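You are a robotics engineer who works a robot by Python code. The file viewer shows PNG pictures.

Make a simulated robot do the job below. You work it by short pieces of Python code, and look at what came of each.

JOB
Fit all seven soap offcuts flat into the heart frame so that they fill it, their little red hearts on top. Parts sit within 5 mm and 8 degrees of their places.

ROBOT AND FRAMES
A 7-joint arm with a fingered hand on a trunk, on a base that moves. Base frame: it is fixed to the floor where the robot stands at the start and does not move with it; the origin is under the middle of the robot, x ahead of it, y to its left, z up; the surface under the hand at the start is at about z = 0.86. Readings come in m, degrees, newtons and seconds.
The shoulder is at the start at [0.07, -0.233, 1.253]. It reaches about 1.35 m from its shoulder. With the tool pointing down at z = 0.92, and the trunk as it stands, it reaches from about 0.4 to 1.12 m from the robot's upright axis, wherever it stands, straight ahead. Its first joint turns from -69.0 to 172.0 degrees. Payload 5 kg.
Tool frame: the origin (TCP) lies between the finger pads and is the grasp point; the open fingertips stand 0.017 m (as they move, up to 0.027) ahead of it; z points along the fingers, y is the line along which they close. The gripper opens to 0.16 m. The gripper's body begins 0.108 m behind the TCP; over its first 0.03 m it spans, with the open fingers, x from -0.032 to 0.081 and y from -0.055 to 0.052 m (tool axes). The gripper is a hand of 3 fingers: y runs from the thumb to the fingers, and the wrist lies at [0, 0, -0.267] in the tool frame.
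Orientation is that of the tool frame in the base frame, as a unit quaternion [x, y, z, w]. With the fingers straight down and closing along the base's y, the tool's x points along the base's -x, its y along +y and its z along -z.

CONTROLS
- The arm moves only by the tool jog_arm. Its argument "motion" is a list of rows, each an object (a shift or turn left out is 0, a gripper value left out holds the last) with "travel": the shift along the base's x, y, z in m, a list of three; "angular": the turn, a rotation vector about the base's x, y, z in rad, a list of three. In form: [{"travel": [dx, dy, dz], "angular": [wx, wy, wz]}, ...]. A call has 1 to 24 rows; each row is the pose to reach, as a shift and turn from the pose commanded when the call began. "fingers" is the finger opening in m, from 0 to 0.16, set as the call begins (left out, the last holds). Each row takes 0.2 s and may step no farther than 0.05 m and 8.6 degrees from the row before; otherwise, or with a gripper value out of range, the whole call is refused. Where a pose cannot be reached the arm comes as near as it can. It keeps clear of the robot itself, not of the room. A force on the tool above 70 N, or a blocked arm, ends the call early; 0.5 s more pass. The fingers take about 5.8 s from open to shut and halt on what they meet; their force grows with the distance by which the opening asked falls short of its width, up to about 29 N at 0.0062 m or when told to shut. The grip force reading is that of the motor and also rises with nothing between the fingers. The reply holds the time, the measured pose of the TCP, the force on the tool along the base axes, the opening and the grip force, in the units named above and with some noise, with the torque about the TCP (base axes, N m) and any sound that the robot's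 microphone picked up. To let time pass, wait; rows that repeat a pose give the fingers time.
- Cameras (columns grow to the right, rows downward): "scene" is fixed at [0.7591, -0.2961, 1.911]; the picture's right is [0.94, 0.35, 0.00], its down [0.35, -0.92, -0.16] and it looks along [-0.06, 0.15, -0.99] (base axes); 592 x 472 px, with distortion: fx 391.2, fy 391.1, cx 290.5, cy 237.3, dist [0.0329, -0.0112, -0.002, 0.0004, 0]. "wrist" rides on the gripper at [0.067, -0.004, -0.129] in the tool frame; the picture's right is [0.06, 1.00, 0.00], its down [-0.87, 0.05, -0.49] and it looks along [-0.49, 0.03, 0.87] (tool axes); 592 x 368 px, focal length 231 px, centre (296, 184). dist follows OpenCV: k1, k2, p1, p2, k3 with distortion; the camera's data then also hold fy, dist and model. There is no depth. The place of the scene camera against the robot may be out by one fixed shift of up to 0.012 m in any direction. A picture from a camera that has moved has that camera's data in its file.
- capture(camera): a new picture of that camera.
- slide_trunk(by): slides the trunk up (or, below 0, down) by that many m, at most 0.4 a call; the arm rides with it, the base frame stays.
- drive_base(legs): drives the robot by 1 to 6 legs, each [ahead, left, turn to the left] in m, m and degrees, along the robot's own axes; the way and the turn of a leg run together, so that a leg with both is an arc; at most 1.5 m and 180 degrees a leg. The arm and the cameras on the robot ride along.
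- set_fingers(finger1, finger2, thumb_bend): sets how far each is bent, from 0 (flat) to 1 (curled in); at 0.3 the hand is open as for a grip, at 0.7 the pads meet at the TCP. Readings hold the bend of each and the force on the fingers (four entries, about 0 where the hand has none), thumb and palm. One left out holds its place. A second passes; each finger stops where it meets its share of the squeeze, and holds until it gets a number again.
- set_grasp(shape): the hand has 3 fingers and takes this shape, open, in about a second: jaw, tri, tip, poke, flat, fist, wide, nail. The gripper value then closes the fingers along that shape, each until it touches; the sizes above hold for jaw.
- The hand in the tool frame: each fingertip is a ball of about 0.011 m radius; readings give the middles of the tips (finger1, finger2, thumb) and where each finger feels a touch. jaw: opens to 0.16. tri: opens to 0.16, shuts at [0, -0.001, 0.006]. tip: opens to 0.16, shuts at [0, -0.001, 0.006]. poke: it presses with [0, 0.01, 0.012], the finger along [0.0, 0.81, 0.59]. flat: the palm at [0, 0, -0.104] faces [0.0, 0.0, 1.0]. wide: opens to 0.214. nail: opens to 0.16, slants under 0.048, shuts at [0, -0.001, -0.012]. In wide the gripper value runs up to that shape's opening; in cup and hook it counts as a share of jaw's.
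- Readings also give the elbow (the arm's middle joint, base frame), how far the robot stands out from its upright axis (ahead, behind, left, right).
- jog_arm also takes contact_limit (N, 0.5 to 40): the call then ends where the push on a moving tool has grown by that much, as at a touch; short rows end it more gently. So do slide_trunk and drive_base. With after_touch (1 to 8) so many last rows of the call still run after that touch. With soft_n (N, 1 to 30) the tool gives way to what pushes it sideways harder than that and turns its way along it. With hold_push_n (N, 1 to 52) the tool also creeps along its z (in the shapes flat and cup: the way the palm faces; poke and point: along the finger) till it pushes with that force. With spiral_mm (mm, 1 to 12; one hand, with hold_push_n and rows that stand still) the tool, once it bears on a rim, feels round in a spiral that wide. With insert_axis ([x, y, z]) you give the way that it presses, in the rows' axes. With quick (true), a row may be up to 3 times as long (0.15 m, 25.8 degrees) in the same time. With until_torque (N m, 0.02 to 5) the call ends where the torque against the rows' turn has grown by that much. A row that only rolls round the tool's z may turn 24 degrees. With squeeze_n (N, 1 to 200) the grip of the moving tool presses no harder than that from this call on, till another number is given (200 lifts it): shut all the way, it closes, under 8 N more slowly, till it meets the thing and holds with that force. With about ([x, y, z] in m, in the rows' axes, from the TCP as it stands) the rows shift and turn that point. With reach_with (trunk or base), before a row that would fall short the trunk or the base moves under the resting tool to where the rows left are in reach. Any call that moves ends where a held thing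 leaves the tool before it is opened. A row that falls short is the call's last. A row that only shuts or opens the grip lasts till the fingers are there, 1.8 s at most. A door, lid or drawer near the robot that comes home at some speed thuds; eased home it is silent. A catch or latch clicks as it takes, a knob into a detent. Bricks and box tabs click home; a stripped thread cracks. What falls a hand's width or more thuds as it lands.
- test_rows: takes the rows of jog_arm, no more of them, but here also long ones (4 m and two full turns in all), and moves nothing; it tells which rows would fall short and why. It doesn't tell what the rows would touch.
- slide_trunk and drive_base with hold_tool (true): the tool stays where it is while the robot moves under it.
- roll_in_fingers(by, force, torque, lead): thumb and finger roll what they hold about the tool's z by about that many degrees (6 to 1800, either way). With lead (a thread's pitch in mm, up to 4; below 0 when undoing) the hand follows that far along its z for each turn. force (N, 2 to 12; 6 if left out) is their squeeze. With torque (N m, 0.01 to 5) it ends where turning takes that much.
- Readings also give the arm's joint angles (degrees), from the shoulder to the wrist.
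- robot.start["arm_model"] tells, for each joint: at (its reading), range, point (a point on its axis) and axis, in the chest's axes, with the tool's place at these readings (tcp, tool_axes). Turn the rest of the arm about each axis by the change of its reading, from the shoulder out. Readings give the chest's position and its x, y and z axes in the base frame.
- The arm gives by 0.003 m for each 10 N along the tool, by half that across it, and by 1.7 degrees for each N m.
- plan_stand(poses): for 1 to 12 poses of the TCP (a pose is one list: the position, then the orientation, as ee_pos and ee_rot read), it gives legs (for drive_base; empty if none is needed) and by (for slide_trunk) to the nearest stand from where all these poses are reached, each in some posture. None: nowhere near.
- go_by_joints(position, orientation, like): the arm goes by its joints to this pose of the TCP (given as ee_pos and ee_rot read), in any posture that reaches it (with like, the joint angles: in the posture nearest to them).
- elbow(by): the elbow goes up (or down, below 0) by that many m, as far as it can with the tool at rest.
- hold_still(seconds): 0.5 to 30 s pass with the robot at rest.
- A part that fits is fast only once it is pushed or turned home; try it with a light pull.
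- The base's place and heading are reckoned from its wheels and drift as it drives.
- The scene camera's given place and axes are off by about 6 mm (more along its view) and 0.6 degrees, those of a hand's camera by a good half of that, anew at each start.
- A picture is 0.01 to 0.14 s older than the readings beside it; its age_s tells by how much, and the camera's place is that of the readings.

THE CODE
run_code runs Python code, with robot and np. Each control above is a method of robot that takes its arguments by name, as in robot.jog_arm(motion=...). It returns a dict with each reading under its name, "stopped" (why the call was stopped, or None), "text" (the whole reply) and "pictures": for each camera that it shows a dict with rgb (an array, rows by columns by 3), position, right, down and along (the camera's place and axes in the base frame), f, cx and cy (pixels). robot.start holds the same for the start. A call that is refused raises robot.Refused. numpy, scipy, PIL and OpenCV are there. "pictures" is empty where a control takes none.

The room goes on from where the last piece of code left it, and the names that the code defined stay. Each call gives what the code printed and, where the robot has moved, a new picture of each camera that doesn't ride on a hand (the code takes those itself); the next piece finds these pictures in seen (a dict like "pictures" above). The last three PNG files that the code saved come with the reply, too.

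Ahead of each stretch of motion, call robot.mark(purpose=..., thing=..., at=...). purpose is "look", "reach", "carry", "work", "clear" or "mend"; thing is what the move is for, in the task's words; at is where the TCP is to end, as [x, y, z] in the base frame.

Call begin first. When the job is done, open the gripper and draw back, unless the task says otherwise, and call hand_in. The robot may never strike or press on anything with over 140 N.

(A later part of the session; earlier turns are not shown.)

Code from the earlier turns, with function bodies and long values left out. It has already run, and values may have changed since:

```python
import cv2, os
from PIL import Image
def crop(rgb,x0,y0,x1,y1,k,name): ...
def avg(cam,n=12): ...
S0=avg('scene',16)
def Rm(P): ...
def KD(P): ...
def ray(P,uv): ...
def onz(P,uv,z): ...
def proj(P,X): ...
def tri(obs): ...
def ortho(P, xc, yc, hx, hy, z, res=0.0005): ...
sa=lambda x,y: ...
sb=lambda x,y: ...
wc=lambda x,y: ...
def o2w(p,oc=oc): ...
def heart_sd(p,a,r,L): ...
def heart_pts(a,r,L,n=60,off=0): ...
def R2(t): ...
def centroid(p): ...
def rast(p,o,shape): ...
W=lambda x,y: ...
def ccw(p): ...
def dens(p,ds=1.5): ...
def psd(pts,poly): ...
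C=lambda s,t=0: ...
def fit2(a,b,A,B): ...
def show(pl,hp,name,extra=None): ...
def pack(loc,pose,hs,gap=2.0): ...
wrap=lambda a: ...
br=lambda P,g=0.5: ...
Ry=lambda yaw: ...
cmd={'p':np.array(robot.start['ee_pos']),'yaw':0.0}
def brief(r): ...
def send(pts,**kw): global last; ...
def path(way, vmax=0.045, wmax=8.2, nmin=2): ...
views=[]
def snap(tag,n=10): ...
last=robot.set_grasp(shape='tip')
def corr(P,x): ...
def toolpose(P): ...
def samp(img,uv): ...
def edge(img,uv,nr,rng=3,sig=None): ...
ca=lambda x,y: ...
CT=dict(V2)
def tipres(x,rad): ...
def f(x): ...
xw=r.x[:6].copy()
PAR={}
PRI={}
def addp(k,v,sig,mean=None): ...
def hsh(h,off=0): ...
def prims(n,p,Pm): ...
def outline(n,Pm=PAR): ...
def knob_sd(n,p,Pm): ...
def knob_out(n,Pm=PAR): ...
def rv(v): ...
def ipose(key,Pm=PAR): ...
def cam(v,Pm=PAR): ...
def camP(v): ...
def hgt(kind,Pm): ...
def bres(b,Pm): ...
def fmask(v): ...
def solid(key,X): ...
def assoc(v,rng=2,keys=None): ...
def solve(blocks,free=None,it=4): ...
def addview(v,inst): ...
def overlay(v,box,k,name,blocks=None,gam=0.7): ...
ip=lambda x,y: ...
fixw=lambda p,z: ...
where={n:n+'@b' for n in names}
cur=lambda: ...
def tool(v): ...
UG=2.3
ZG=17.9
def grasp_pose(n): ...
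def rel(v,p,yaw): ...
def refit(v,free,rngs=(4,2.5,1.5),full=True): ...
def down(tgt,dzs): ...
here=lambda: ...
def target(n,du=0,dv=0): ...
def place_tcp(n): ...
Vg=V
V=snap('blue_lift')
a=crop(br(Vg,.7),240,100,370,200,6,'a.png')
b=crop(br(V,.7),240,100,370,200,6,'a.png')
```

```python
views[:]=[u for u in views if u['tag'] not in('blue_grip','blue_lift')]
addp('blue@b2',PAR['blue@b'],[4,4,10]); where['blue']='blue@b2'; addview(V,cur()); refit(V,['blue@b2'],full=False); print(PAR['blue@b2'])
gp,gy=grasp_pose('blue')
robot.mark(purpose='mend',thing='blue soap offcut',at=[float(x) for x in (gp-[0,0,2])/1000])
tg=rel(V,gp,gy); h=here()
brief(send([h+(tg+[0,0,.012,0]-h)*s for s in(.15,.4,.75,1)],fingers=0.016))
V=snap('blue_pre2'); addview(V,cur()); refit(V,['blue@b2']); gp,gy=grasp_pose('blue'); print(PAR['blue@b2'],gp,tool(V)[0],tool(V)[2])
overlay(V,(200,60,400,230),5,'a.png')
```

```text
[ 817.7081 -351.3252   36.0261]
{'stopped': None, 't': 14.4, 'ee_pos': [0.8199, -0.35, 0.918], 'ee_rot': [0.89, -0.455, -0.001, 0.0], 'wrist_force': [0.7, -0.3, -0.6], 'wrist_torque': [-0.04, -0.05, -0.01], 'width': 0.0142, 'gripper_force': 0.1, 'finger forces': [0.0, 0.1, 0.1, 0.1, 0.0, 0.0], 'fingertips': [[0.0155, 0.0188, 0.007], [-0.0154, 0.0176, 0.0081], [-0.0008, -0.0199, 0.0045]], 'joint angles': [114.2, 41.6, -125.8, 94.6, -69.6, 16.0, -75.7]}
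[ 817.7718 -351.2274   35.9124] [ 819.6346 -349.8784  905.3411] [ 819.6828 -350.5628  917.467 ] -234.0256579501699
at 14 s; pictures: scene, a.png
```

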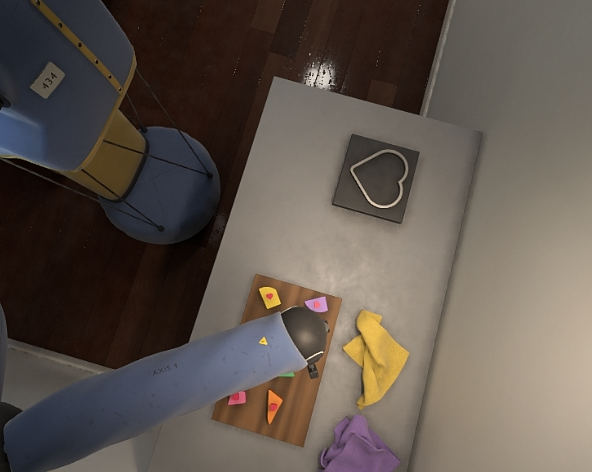

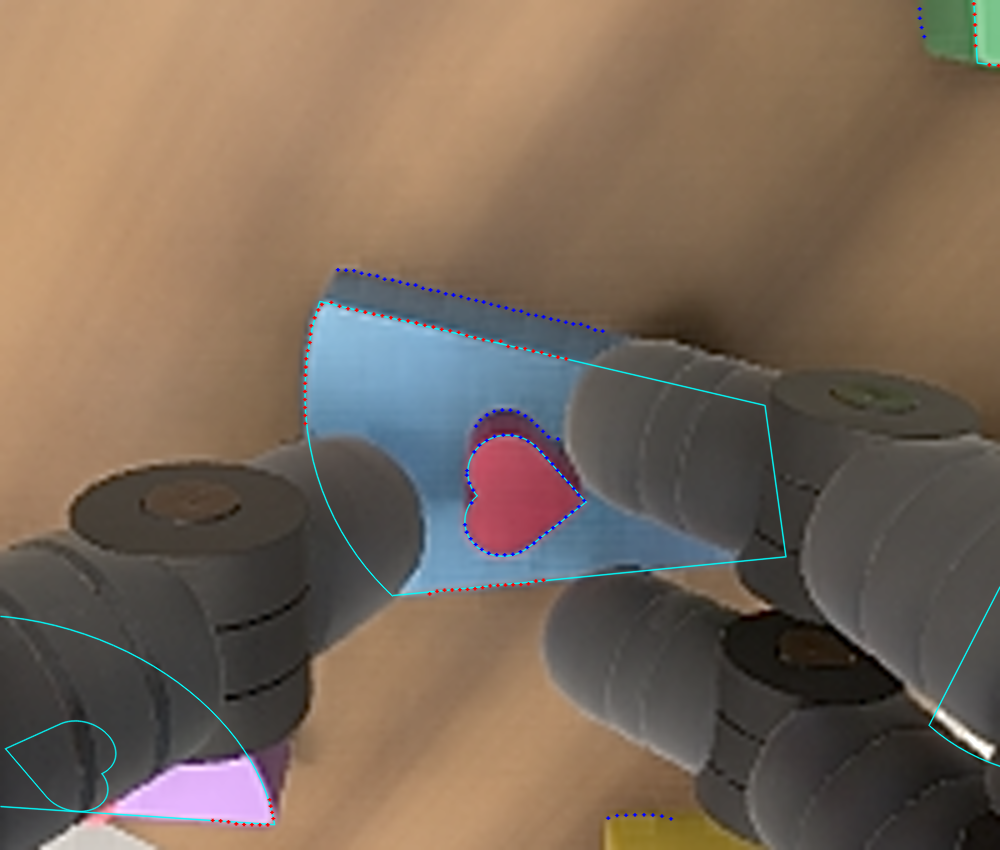

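```python
tg=rel(V,gp,gy)
brief(send(down(tg,[8,4,1,-0.5,-1.5,-2.5,-3.5,-4.5,-5.5]),contact_limit=5)); print(last['text'])
V=snap('blue_touch2'); addview(V,cur()); refit(V,[],full=False); print(gp,tool(V)[0],tool(V)[2],PAR['v_blue_touch2'])
overlay(V,(200,60,400,230),5,'a.png')
```

```text
STOPPED stopped in row 5: the force on the tool changed by as much as was asked; the commanded pose now lies on the row's line, as far along as the tool got
{'stopped': "stopped in row 5: the force on the tool changed by as much as was asked; the commanded pose now lies on the row's line, as far along as the tool got", 't': 15.9, 'ee_pos': [0.8196, -0.3497, 0.9076], 'ee_rot': [0.89, -0.455, -0.001, 0.0], 'wrist_force': [-0.3, 0.1, 0.6], 'wrist_torque': [0.01, -0.02, -0.01], 'width': 0.0145, 'gripper_force': 0.1, 'finger forces': [0.1, 0.0, 0.1, 0.0, 0.1, 0.1], 'fingertips': [[0.0155, 0.0188, 0.007], [-0.0154, 0.0176, 0.0081], [-0.0008, -0.0199, 0.0045]], 'joint angles': [113.3, 41.7, -125.8, 94.5, -69.0, 15.4, -75.7]}
t: 15.9
ee_pos: [0.8196, -0.3497, 0.9076]
ee_rot: [0.89, -0.455, -0.001, 0.0]
wrist_force: [-0.3, 0.1, 0.6]
wrist_torque: [0.01, -0.02, -0.01]
width: 0.0145
gripper_force: 0.1
shape: tip
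bend: [0.66, 0.66, 0.66]
finger forces: [0.1, 0.0, 0.1, 0.0, 0.1, 0.1]
fingertips: [[0.0155, 0.0188, 0.007], [-0.0154, 0.0176, 0.0081], [-0.0008, -0.0199, 0.0045]]
joint angles: [113.3, 41.7, -125.8, 94.5, -69.0, 15.4, -75.7]
elbow: [0.4839, -0.5842, 1.4059]
joints allow a turn about the tool's z of: [250.0, -100.0]
trunk travel left (down, up): [-0.643, 0.297]
robot x, y, heading: [-0.0003, 0.0016, 0.0]
stands out: [0.888, 0.28, 0.28, 0.691]
chest position: [0.0046, -0.006, 1.2528]
chest axes: [[1.0, 0.0, -0.0048], [0.0, 1.0, 0.0045], [0.0048, -0.0045, 1.0]]
stopped in row 5: the force on the tool changed by as much as was asked; the commanded pose now lies on the row's line, as far along as the tool got
[ 819.6346 -349.8784  905.3411] [ 819.3487 -350.2697  906.7689] -234.0036065732836 [-0.2538 -0.0922  0.9201 -0.0278 -0.0024 -0.016 ]
at 16 s; pictures: scene, a.png
```

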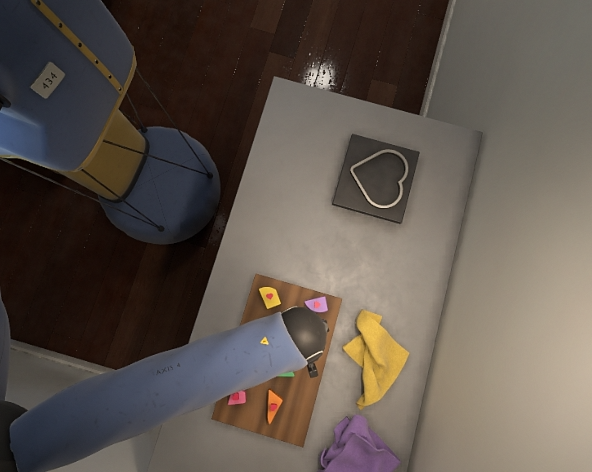

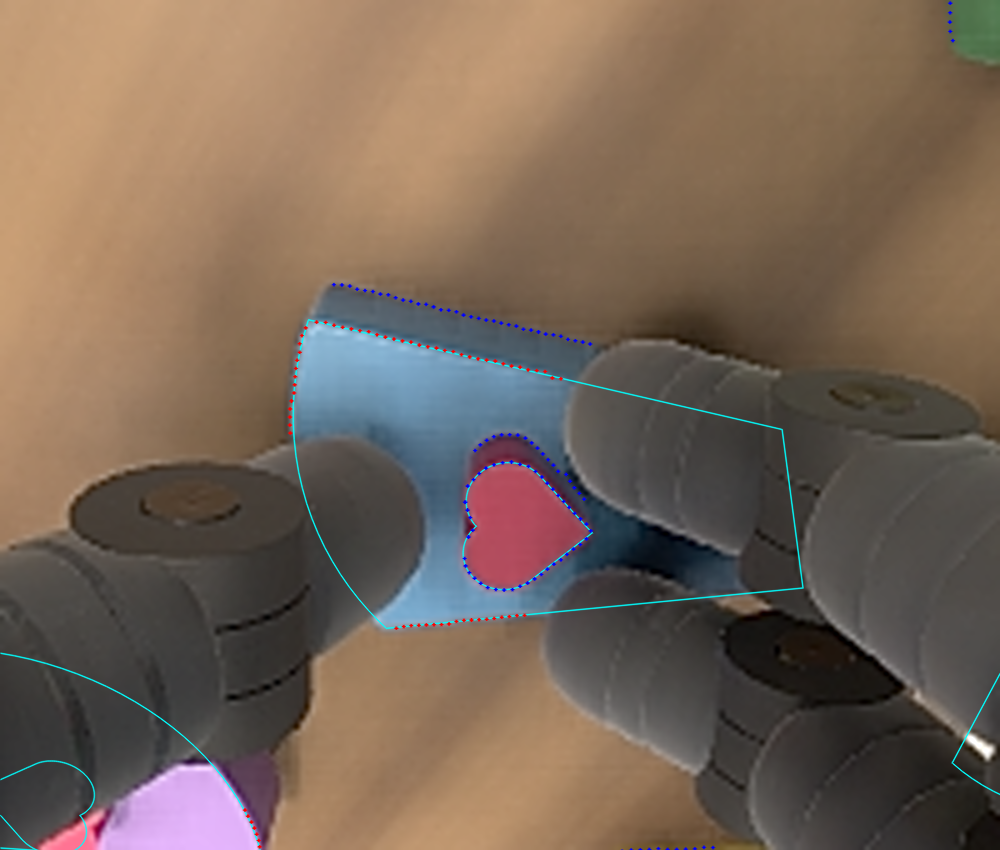

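```python
brief(send([here()]*3,hold_push_n=4)); print(last.get('touch'),last.get('mean force'))
V=snap('blue_push'); addview(V,cur()); refit(V,[],full=False); print(gp,tool(V)[0],tool(V)[2],PAR['v_blue_push']); views.pop()
overlay(V,(200,60,400,230),5,'a.png')
```

```text
{'stopped': None, 't': 17.0, 'ee_pos': [0.819, -0.3484, 0.9071], 'ee_rot': [0.89, -0.455, 0.0, -0.001], 'wrist_force': [-0.1, 0.6, 3.7], 'wrist_torque': [0.04, -0.04, -0.05], 'width': 0.015, 'gripper_force': 0.0, 'finger forces': [0.9, 0.4, 0.0, 0.0, 2.5, 0.1], 'fingertips': [[0.0155, 0.0188, 0.007], [-0.0147, 0.0194, 0.0072], [-0.0008, -0.0199, 0.0045]], 'joint angles': [113.2, 41.7, -125.7, 94.5, -69.0, 15.3, -75.6]}
[[0.0131, 0.0164, 0.0194], [-0.0131, 0.0178, 0.0192], [0.0002, -0.0232, 0.0189]] [0.08, 0.16, 3.06]
[ 819.6346 -349.8784  905.3411] [ 819.683  -349.435   906.5327] -233.99771887051853 [-1.8937  1.6242  0.2799  0.0216  0.0423  0.0202]
at 17 s; pictures: scene, a.png
```

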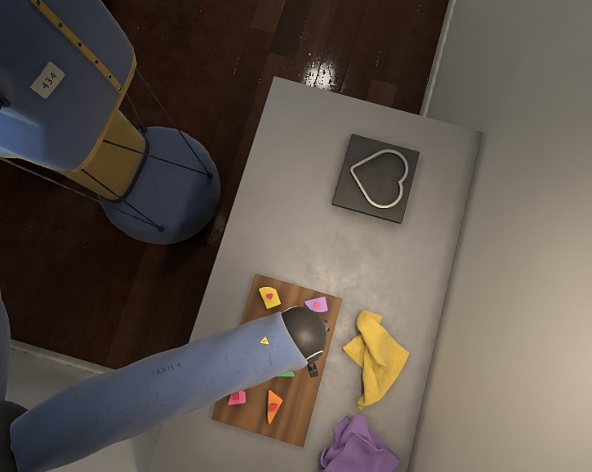

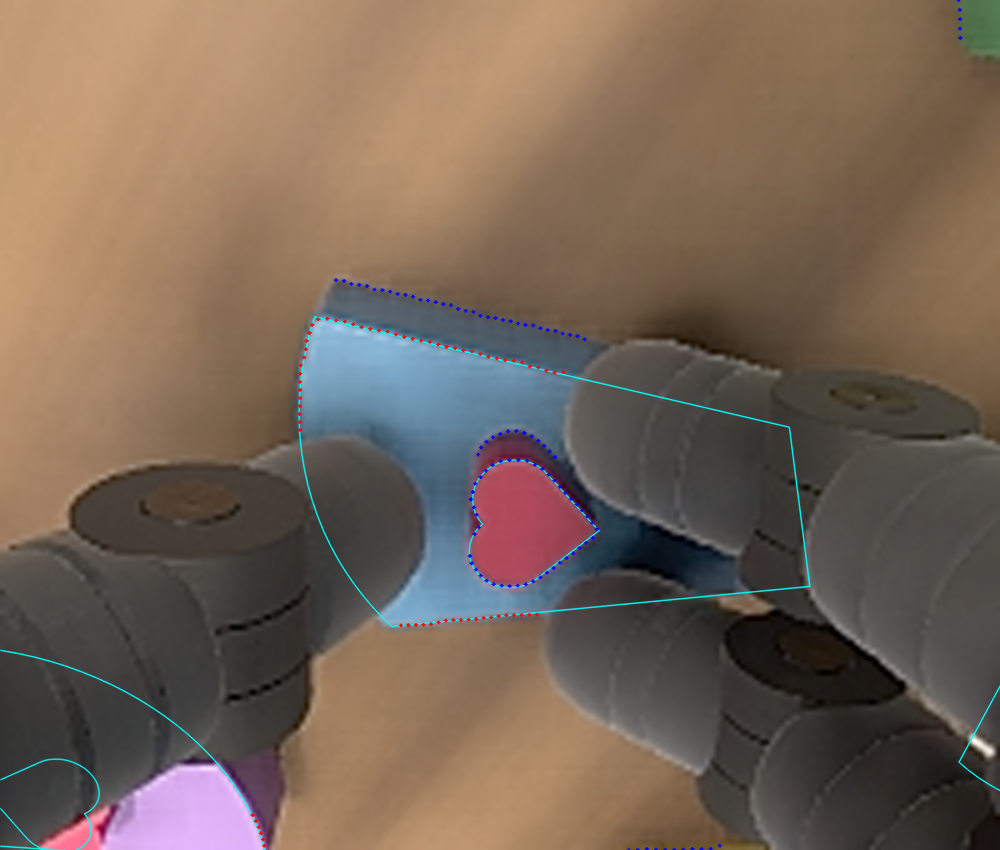

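```python
cmd['p']=tool(V)[0]/1000
robot.mark(purpose='mend',thing='blue soap offcut',at=[float(x) for x in (gp-[0,0,15])/1000])
send(down(here(),[5,15,25,30]))
last=robot.set_grasp(shape='nail'); brief(last)
brief(send([here()],fingers=0.022))
V=snap('blue_nail'); 
crop(br(V,.6),130,60,470,280,4,'a.png');
```

```text
{'stopped': None, 't': 19.3, 'ee_pos': [0.8203, -0.3482, 0.9358], 'ee_rot': [0.89, -0.455, -0.001, 0.0], 'wrist_force': [0.2, -0.7, -0.2], 'wrist_torque': [-0.01, -0.02, 0.01], 'width': 0.1595, 'gripper_force': 0.1, 'finger forces': [0.0, 0.0, 0.0, 0.0, 0.1, 0.0], 'fingertips': [[0.0148, 0.0877, 0.0061], [-0.0147, 0.088, 0.0072], [0.0002, -0.0903, 0.0065]], 'joint angles': [115.0, 41.8, -125.0, 94.6, -71.0, 16.7, -76.0]}
{'stopped': None, 't': 22.4, 'ee_pos': [0.8203, -0.3481, 0.9358], 'ee_rot': [0.89, -0.455, -0.001, 0.0], 'wrist_force': [0.4, 0.0, -1.5], 'wrist_torque': [0.0, 0.0, 0.04], 'width': 0.0228, 'gripper_force': 0.1, 'finger forces': [0.0, 0.1, 0.1, 0.0, 0.1, 0.0], 'fingertips': [[0.0149, 0.0209, -0.0126], [-0.0152, 0.0209, -0.0117], [0.0007, -0.024, -0.0124]], 'joint angles': [115.0, 41.8, -125.0, 94.6, -71.0, 16.7, -76.0]}
at 22 s; pictures: scene, a.png
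```

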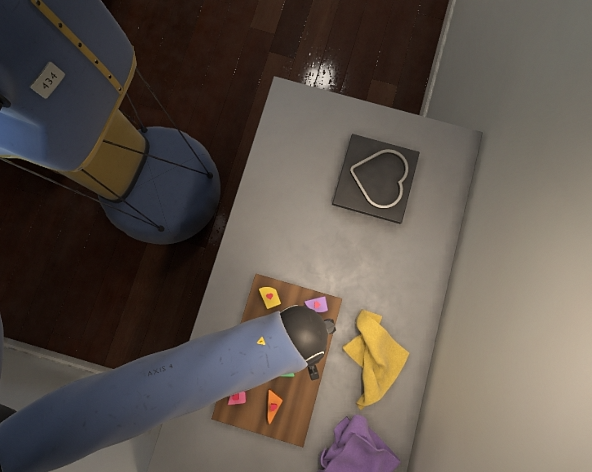

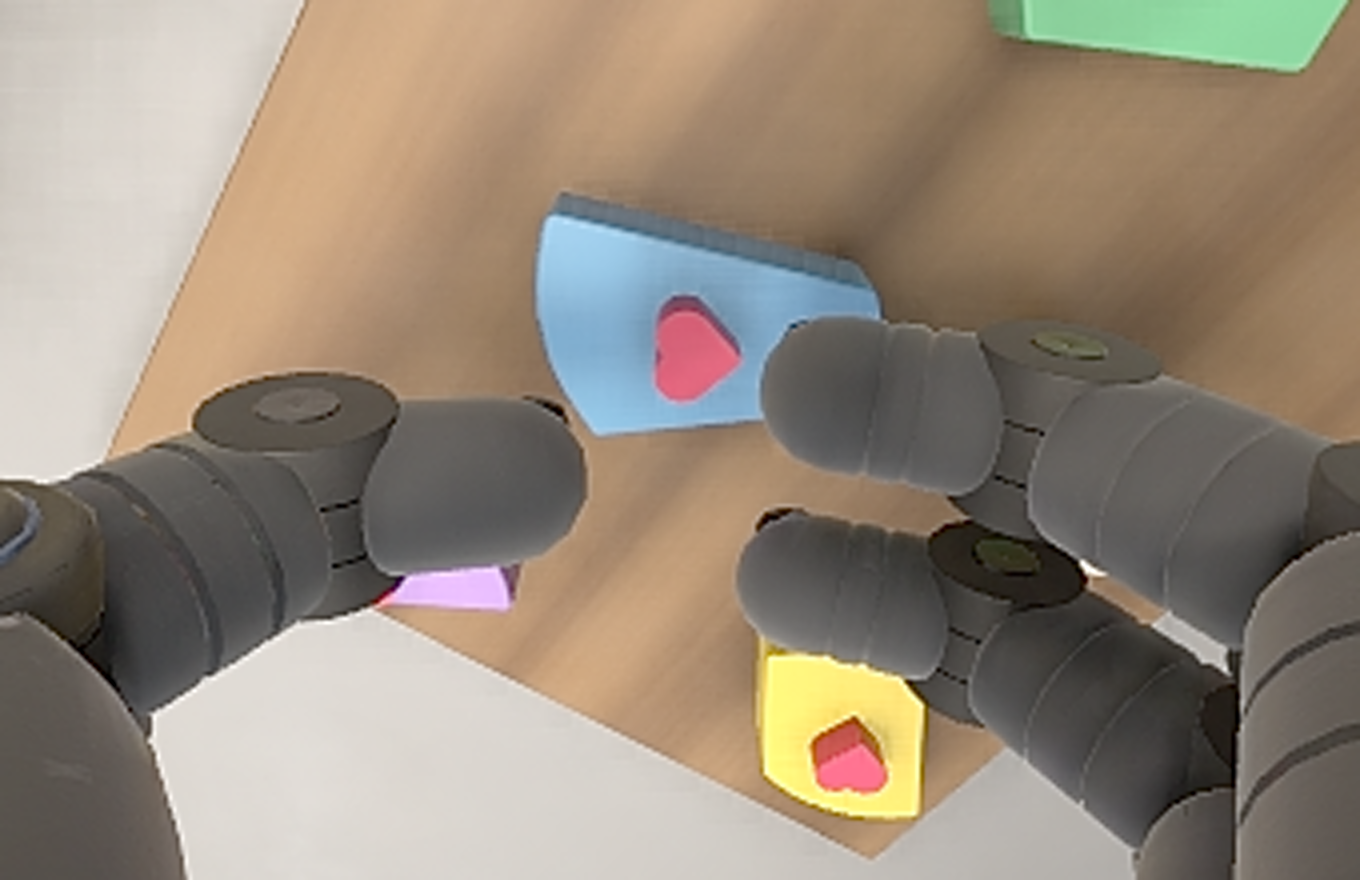

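```python
FTN=np.array([[0.015,0.0209,-0.0122],[-0.015,0.0209,-0.0122],[0,-0.024,-0.0124]]); fmask_tip=fmask
def fmask(v):
    if 'dist' in v or v['read']['shape']!='nail': return fmask_tip(v)
    m=np.zeros(v['rgb'].shape[:2],np.uint8); ft=FTN.copy(); ft[:,1]=np.array(v['read']['fingertips'])[:,1]; Pc=corr(CT,xw); sh=proj(Pc,ft)-proj(Pc,FTN)
    def pl(pts,s): cv2.fillPoly(m,[np.round(np.array([[130+x/4+s[0]*w,60+y/4+s[1]*w] for x,y,w in pts])).astype(np.int32)],1)
    pl([(588,470,1),(580,435,1),(562,397,1),(400,396,1),(370,374,1),(260,374,1),(195,405,1),(180,435,1),(70,478,.8),(-60,480,.7),(-160,540,.7),(-480,1232,0),(200,1232,0),(160,715,.6),(300,625,1),(375,610,1),(400,578,1),(520,565,1),(570,535,1)],sh[2])
    pl([(760,390,1),(772,345,1),(790,320,1),(850,315,1),(1080,318,1),(1160,355,1),(1170,380,1),(1330,440,.8),(1600,470,.6),(1848,900,0),(1848,1232,0),(1130,1232,0),(1135,850,.6),(930,720,1),(880,670,1),(870,480,1),(810,465,1),(772,435,1)],sh[0])
    pl([(736,580,1),(745,545,1),(758,512,1),(800,505,1),(950,490,1),(1000,700,1),(800,652,1),(752,622,1)],sh[1])
    return cv2.dilate(m,cv2.getStructuringElement(cv2.MORPH_ELLIPSE,(7,7)))
addp('blue@b3',PAR['blue@b2'],[4,4,10]); where['blue']='blue@b3'; addview(V,cur()); refit(V,['blue@b3']); print(PAR['blue@b3'],PAR['v_blue_nail'])
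ZG=0.5; UG=1.5
gp,gy=grasp_pose('blue'); tg=rel(V,gp,gy)
brief(send(path([tg+[0,0,.03,0],tg+[0,0,.002,0]],vmax=0.02),fingers=0.016))
V=snap('blue_low'); addview(V,cur()); refit(V,[],full=False); print(gp,tool(V)[0],tool(V)[2])
brief(send([here()]*3,hold_push_n=3)); print(last.get('touch'),last.get('mean force'))
V=snap('blue_push2'); addview(V,cur()); refit(V,[],full=False); print(gp,tool(V)[0],tool(V)[2],PAR['v_blue_push2']); views.pop()
overlay(V,(200,60,400,230),5,'a.png')
```

```text
[ 817.5742 -351.3199   35.6305] [-1.4652 -0.1875  0.4523  0.0415  0.1092 -0.0877]
{'stopped': None, 't': 23.7, 'ee_pos': [0.8197, -0.3497, 0.8899], 'ee_rot': [0.889, -0.458, -0.002, 0.0], 'wrist_force': [0.1, -0.4, -0.7], 'wrist_torque': [0.01, -0.01, -0.02], 'width': 0.0165, 'gripper_force': 0.2, 'finger forces': [0.0, 0.0, 0.0, 0.0, 0.0, 0.0], 'fingertips': [[0.0149, 0.0176, -0.0115], [-0.0144, 0.0184, -0.0118], [-0.0004, -0.0201, -0.0138]], 'joint angles': [111.6, 41.8, -125.1, 94.2, -68.8, 14.2, -75.3]}
[ 818.7934 -350.4461  888.0326] [ 819.498  -349.9539  890.6152] -234.56051231358495
{'stopped': None, 't': 24.6, 'ee_pos': [0.8209, -0.349, 0.8869], 'ee_rot': [0.889, -0.458, -0.002, 0.0], 'wrist_force': [0.6, 0.9, -0.1], 'wrist_torque': [0.01, 0.01, 0.02], 'width': 0.0165, 'gripper_force': 0.1, 'finger forces': [0.0, 0.0, 0.0, 0.0, 0.0, 0.0], 'fingertips': [[0.0146, 0.0185, -0.0119], [-0.0149, 0.0189, -0.0112], [-0.0005, -0.0199, -0.013]], 'joint angles': [111.4, 41.8, -125.1, 94.1, -68.6, 14.1, -75.4]}
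None [0.11, -0.01, -0.2]
[ 818.7934 -350.4461  888.0326] [ 819.6118 -350.3406  887.5909] -234.5652386877587 [ 0.2375  1.2553 -0.4078 -0.0378 -0.023   0.0333]
at 25 s; pictures: scene, a.png
```

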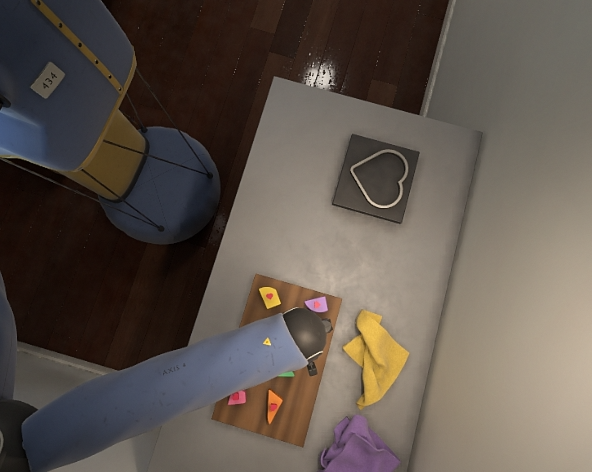

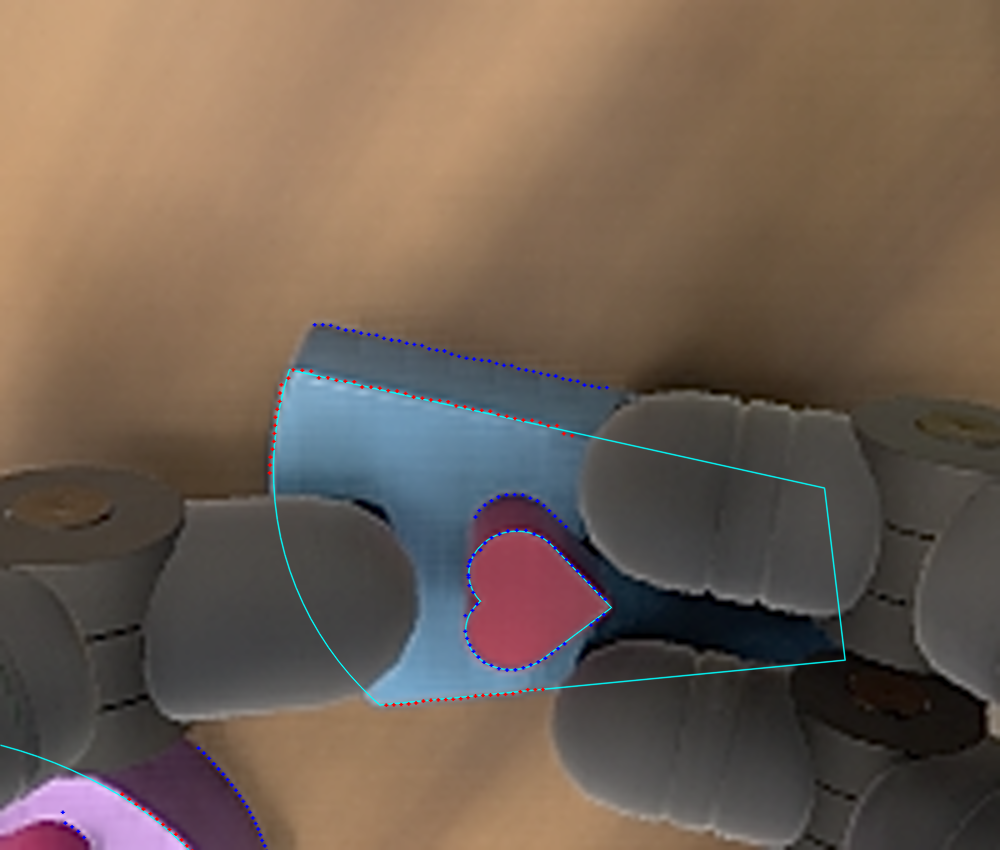

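```python
brief(send([here()]*4,hold_push_n=3)); print(last.get('touch'),last.get('mean force'))
V=snap('blue_push3'); addview(V,cur()); refit(V,[],full=False); print(gp,tool(V)[0],tool(V)[2],PAR['v_blue_push3']); views.pop(); print(last['text'][-300:])
```

```text
{'stopped': None, 't': 25.6, 'ee_pos': [0.82, -0.3483, 0.886], 'ee_rot': [0.889, -0.458, -0.001, -0.001], 'wrist_force': [-0.8, 0.0, 4.1], 'wrist_torque': [-0.04, 0.0, 0.04], 'width': 0.017, 'gripper_force': 0.0, 'finger forces': [1.2, 1.3, 0.1, 0.0, 1.7, 0.0], 'fingertips': [[0.0146, 0.0185, -0.0119], [-0.0149, 0.0189, -0.0112], [0.0005, -0.0207, -0.0146]], 'joint angles': [111.2, 41.8, -125.0, 94.0, -68.5, 14.0, -75.4]}
[[0.0154, 0.0197, -0.0016], [-0.0151, 0.0193, -0.0021], [0.0006, -0.0205, -0.0021]] [-0.33, 0.31, 1.95]
[ 818.7934 -350.4461  888.0326] [ 819.6058 -349.7782  886.2353] -234.50289899929294 [-0.2602  0.0107 -0.1454  0.1035 -0.0304 -0.0643]
allow a turn about the tool's z of: [250.0, -100.0]
trunk travel left (down, up): [-0.643, 0.297]
robot x, y, heading: [-0.0003, 0.0016, 0.0]
stands out: [0.899, 0.28, 0.28, 0.692]
chest position: [0.0042, -0.0058, 1.2529]
chest axes: [[1.0, 0.0, -0.0044], [0.0, 1.0, 0.0043], [0.0044, -0.0043, 1.0]]
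at 26 s; pictures: scene
```

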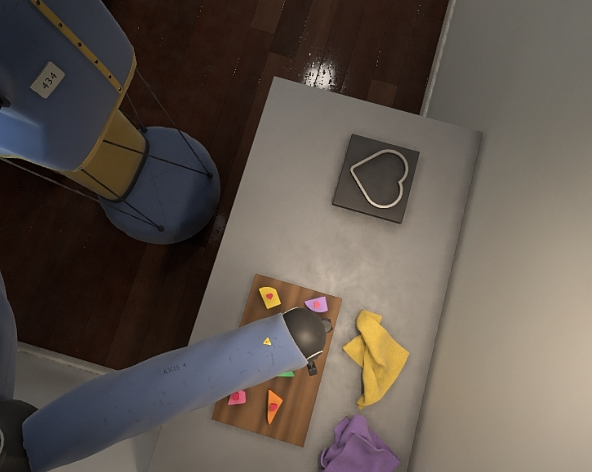

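```python
brief(send([here()],fingers=0.0,squeeze_n=5,hold_push_n=3)); print(last.get('touch'),last.get('mean force'))
V=snap('blue_grip2'); views.pop(); Vg=V
addp('blue@g',np.r_[PAR['blue@b3'],PAR['zt'][0],0,0],[4,4,10,.5,1,1]); where['blue']='blue@g'; addview(V,cur()); refit(V,['blue@g'],full=False)
print(PAR['blue@b3'],PAR['blue@g'],tool(V)[0])
overlay(V,(200,60,400,230),5,'a.png')
```

```text
{'stopped': None, 't': 27.0, 'ee_pos': [0.8199, -0.3485, 0.8859], 'ee_rot': [0.889, -0.458, -0.002, 0.0], 'wrist_force': [0.6, 1.2, 3.2], 'wrist_torque': [-0.02, 0.0, -0.01], 'width': 0.0027, 'gripper_force': 4.9, 'finger forces': [1.7, 3.4, 0.0, 0.1, 4.0, 0.0], 'fingertips': [[0.0149, 0.0101, -0.0119], [-0.0158, 0.011, -0.0114], [0.0001, -0.0139, -0.0136]], 'joint angles': [111.2, 41.8, -125.0, 94.1, -68.5, 14.0, -75.4]}
[[0.0091, 0.0063, -0.0087], [-0.011, 0.0068, -0.0065], [-0.0003, -0.0059, -0.0105]] None
[ 817.5742 -351.3199   35.6305] [ 818.6199 -350.7624   35.4987  887.6774    0.0262   -0.0383] [ 819.5101 -350.0904  886.1269]
at 27 s; pictures: scene, a.png
```

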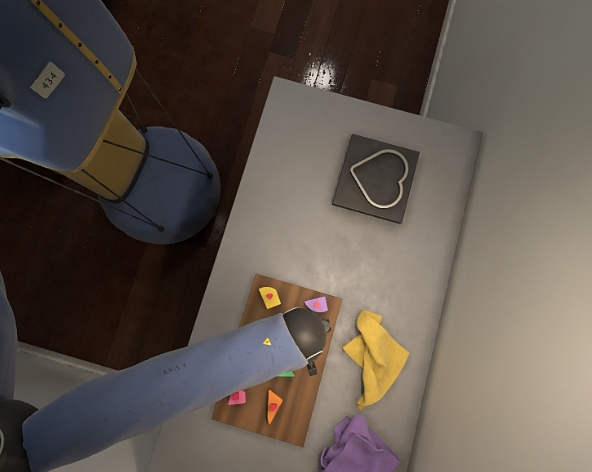

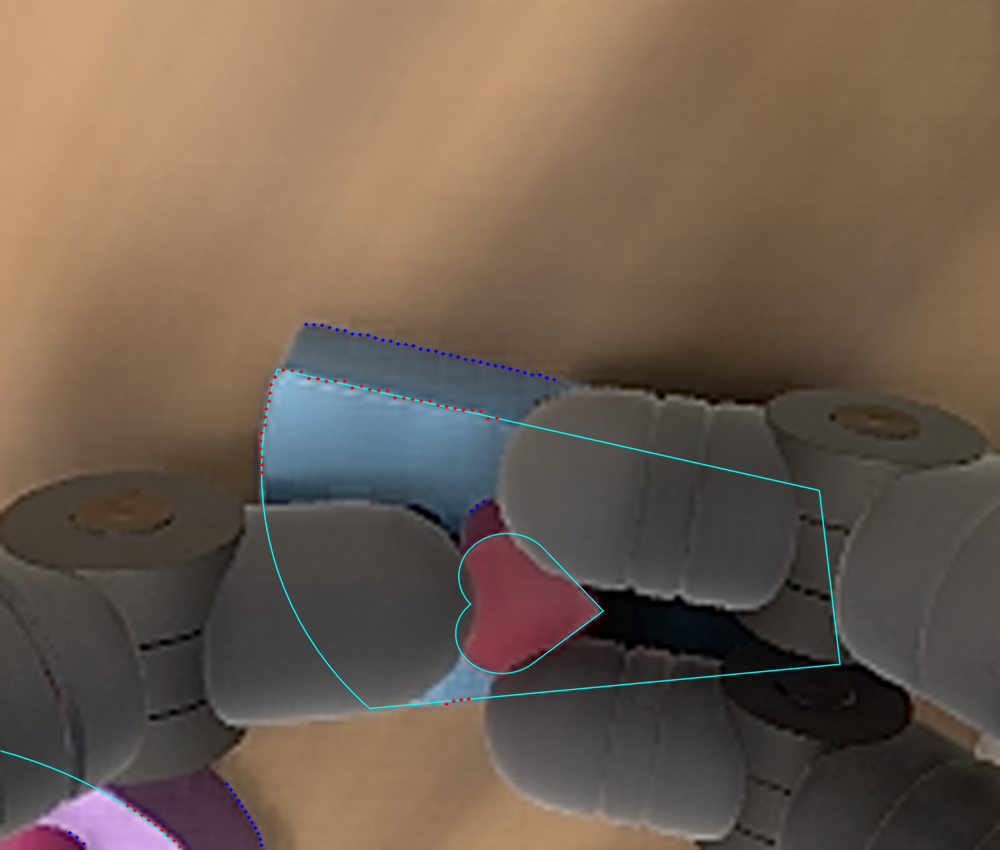

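```python
ZG=-1.4; UG=1.2
cmd['p']=tool(V)[0]/1000
robot.mark(purpose='carry',thing='blue soap offcut',at=place_tcp('blue'))
brief(send(down(here(),[2,6,13,21]))); print(last.get('touch'))
V=snap('blue_lift2'); views.pop()
a=crop(br(Vg,.7),240,110,370,220,6,'a.png'); b=crop(br(V,.7),240,110,370,220,6,'a.png'); Image.fromarray(np.hstack([a,b])).save('a.png')
```

```text
{'stopped': None, 't': 28.3, 'ee_pos': [0.8201, -0.3502, 0.9074], 'ee_rot': [0.889, -0.458, -0.002, 0.0], 'wrist_force': [0.9, -0.9, 0.0], 'wrist_torque': [-0.03, 0.02, -0.01], 'width': 0.0021, 'gripper_force': 4.5, 'finger forces': [1.2, 1.8, 0.0, 0.0, 2.8, 0.0], 'fingertips': [[0.0149, 0.0101, -0.0119], [-0.0154, 0.0118, -0.0124], [0.0001, -0.0139, -0.0136]], 'joint angles': [112.5, 42.0, -124.5, 94.3, -69.9, 14.9, -75.5]}
[[0.0072, 0.0059, -0.01], [-0.0081, 0.0054, -0.0098], [0.0005, -0.0038, -0.0112]]
at 28 s; pictures: scene, a.png
```

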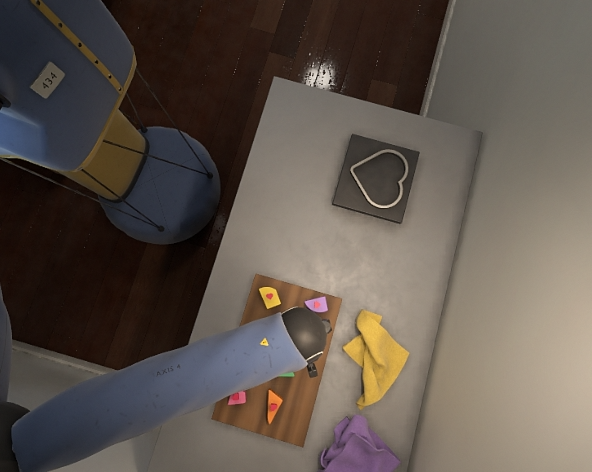

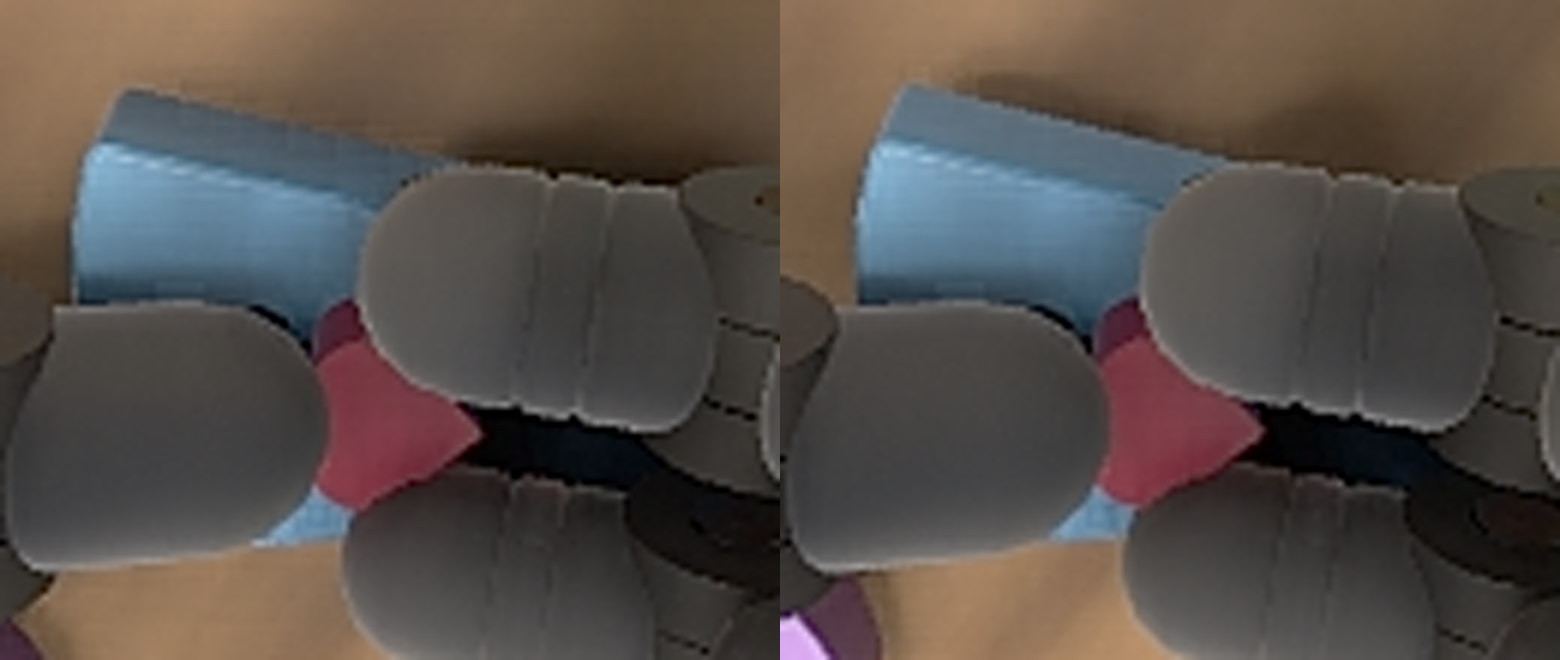

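```python
Vl=V
def hover_pose(n,dz):
    p,y=target(n,UG); return np.r_[(p+[0,0,ZG+dz])/1000,y+90]
hv=hover_pose('blue',30); h=here()
pts=path([h+[0,0,.06,0],hv+[0,-.01,.04,0],hv],vmax=0.04); print(pts[:5],len(pts))
brief(send(pts)); print(last.get('touch'))
V=snap('blue_over')
def held(v,n,sig=[1.5,1.5,4,.7,1.5,1.5]):
    where[n]=n+'@h'+v['tag']; addview(v,cur()); p,R,y=tool(v); k=p+R@[0,UG,ZG+0.5]
    addp(where[n],[k[0],k[1],wrap(y-90),k[2],0,0],sig)
held(V,'blue')
V['B']=assoc(V,3)
overlay(V,(60,0,532,368),2,'a.png')
a=crop(br(Vl,.7),240,110,370,220,6,'b.png'); b=crop(br(V,.7),240,110,370,220,6,'b.png'); Image.fromarray(np.hstack([a,b])).save('b.png')
```

```text
[[  0.821   -0.3434   0.9195 124.9337]
 [  0.8265  -0.318    0.9324 123.1311]
 [  0.8343  -0.282    0.9415 120.5828]
 [  0.8422  -0.2454   0.9472 117.9904]
 [  0.8502  -0.2085   0.9511 115.385 ]] 14
{'stopped': None, 't': 31.5, 'ee_pos': [0.913, 0.0879, 0.927], 'ee_rot': [0.737, -0.676, -0.002, -0.001], 'wrist_force': [-0.1, -0.4, -0.1], 'wrist_torque': [0.02, -0.03, 0.01], 'width': 0.0019, 'gripper_force': 5.2, 'finger forces': [1.4, 2.3, 0.0, 0.0, 3.4, 0.0], 'fingertips': [[0.0149, 0.0101, -0.0119], [-0.0148, 0.0103, -0.0115], [0.0001, -0.0139, -0.0136]], 'joint angles': [105.3, 2.1, -116.1, 65.9, -72.5, 24.0, -30.8]}
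[[0.0077, 0.0051, -0.0113], [-0.0082, 0.0036, -0.0103], [0.0003, -0.0037, -0.0116]]
at 31 s; pictures: scene, a.png, b.png
```

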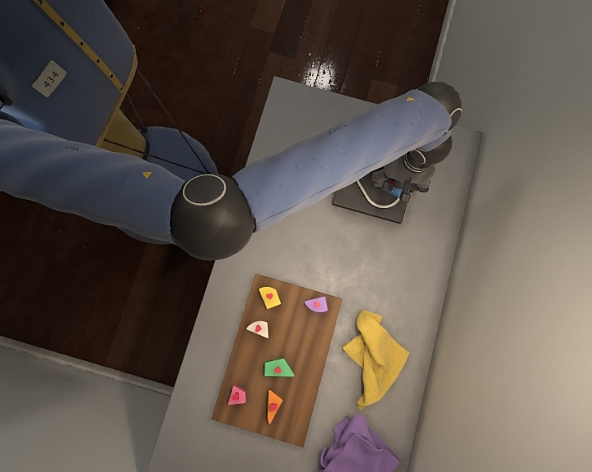

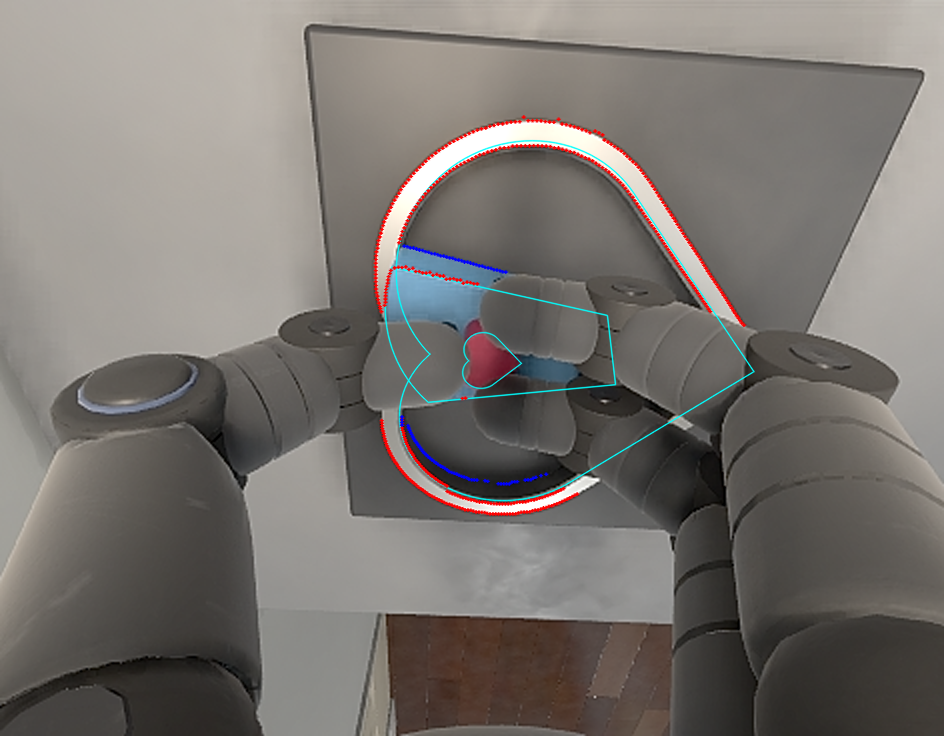

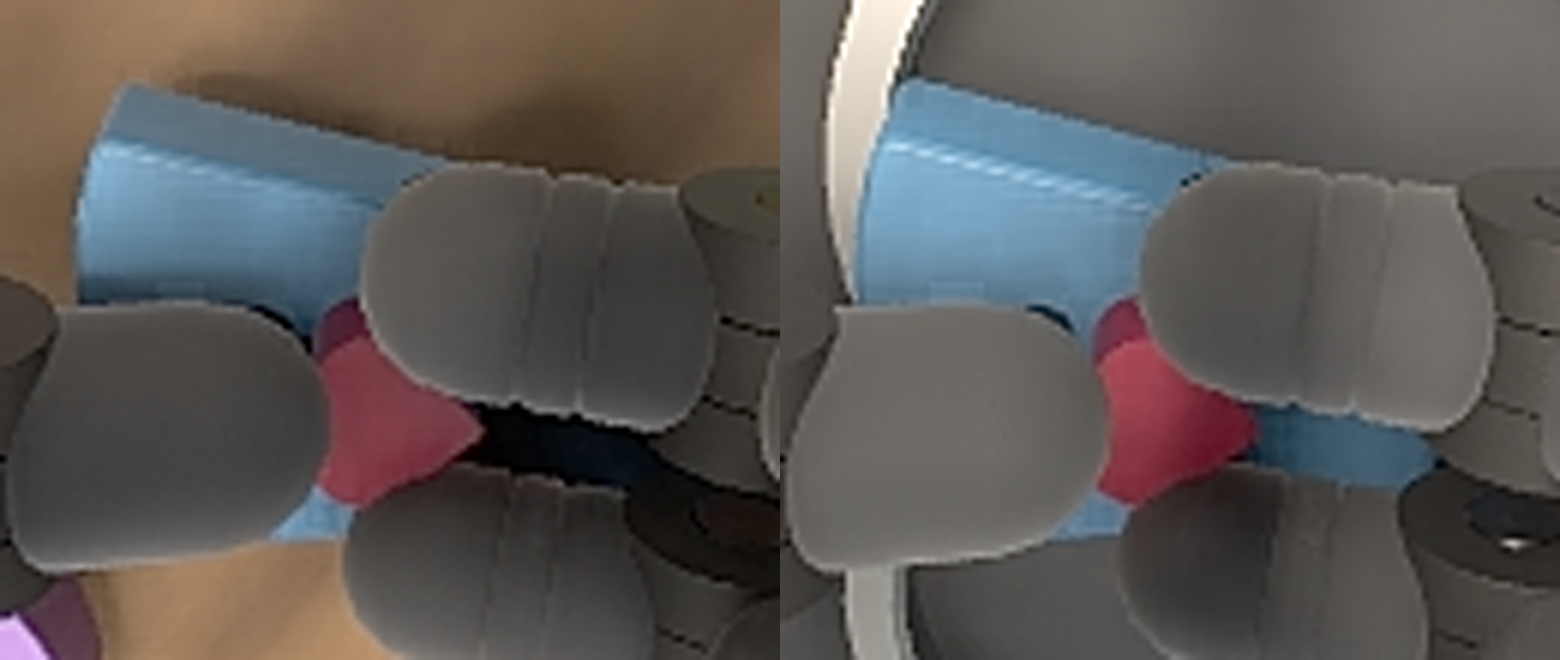

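```python
for v in views: PRI['v_'+v['tag']]=(np.zeros(6),np.array([.8]*3+[.1]*3))
def addview(v,inst):
    v['inst']=list(inst)
    if 'dist' not in v: addp('v_'+v['tag'],np.zeros(6),[.8]*3+[.1]*3)
sd=refit(V,['frame@f',where['blue']],rngs=(4,3,2))
for v in views+[S0]: v['B']=assoc(v,1.5)
sd=solve(sum([v['B'] for v in views+[S0]],[]))
for k in ['xw','heart','gap','zt','th','fz','knob','bias','frame@f',where['blue'],'v_blue_over']: print(k,PAR[k].round(2),sd[k].round(2))
print(target('blue'),tool(V)[0],tool(V)[2])
overlay(V,(235,50,445,270),5,'a.png'); crop(V['rgb'],235,50,445,270,5,'b.png');
```

```text
xw [-1.04  2.16  5.76 -0.26 -0.08 -0.09] [0.44 0.48 0.92 0.05 0.06 0.09]
heart [30.98 45.63 44.86] [0.1  0.11 0.09]
gap [1.79 2.87] [0.17 0.15]
zt [888.06] [0.86]
th [19.21] [0.11]
fz [880.3   12.83   6.44] [0.89 0.18 0.05]
knob [ 3.67  5.23 45.03 10.17] [0.04 0.03 0.29 0.09]
bias [0.18 0.11] [0.02 0.04]
frame@f [895.53 110.2    4.92] [0.66 0.61 0.13]
blue@hblue_over [912.49  86.93   4.56 927.39   0.48  -0.55] [0.64 0.59 0.63 0.65 0.4  1.32]
v_blue_over [ 0.26 -0.65  0.11  0.   -0.01 -0.02] [0.66 0.56 0.49 0.08 0.08 0.09]
(array([911.9242,  89.2321, 899.5123]), np.float64(4.923088935406256)) [913.3997  87.6338 926.06  ] -265.1066227950653
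at 31 s; pictures: a.png, b.png
```

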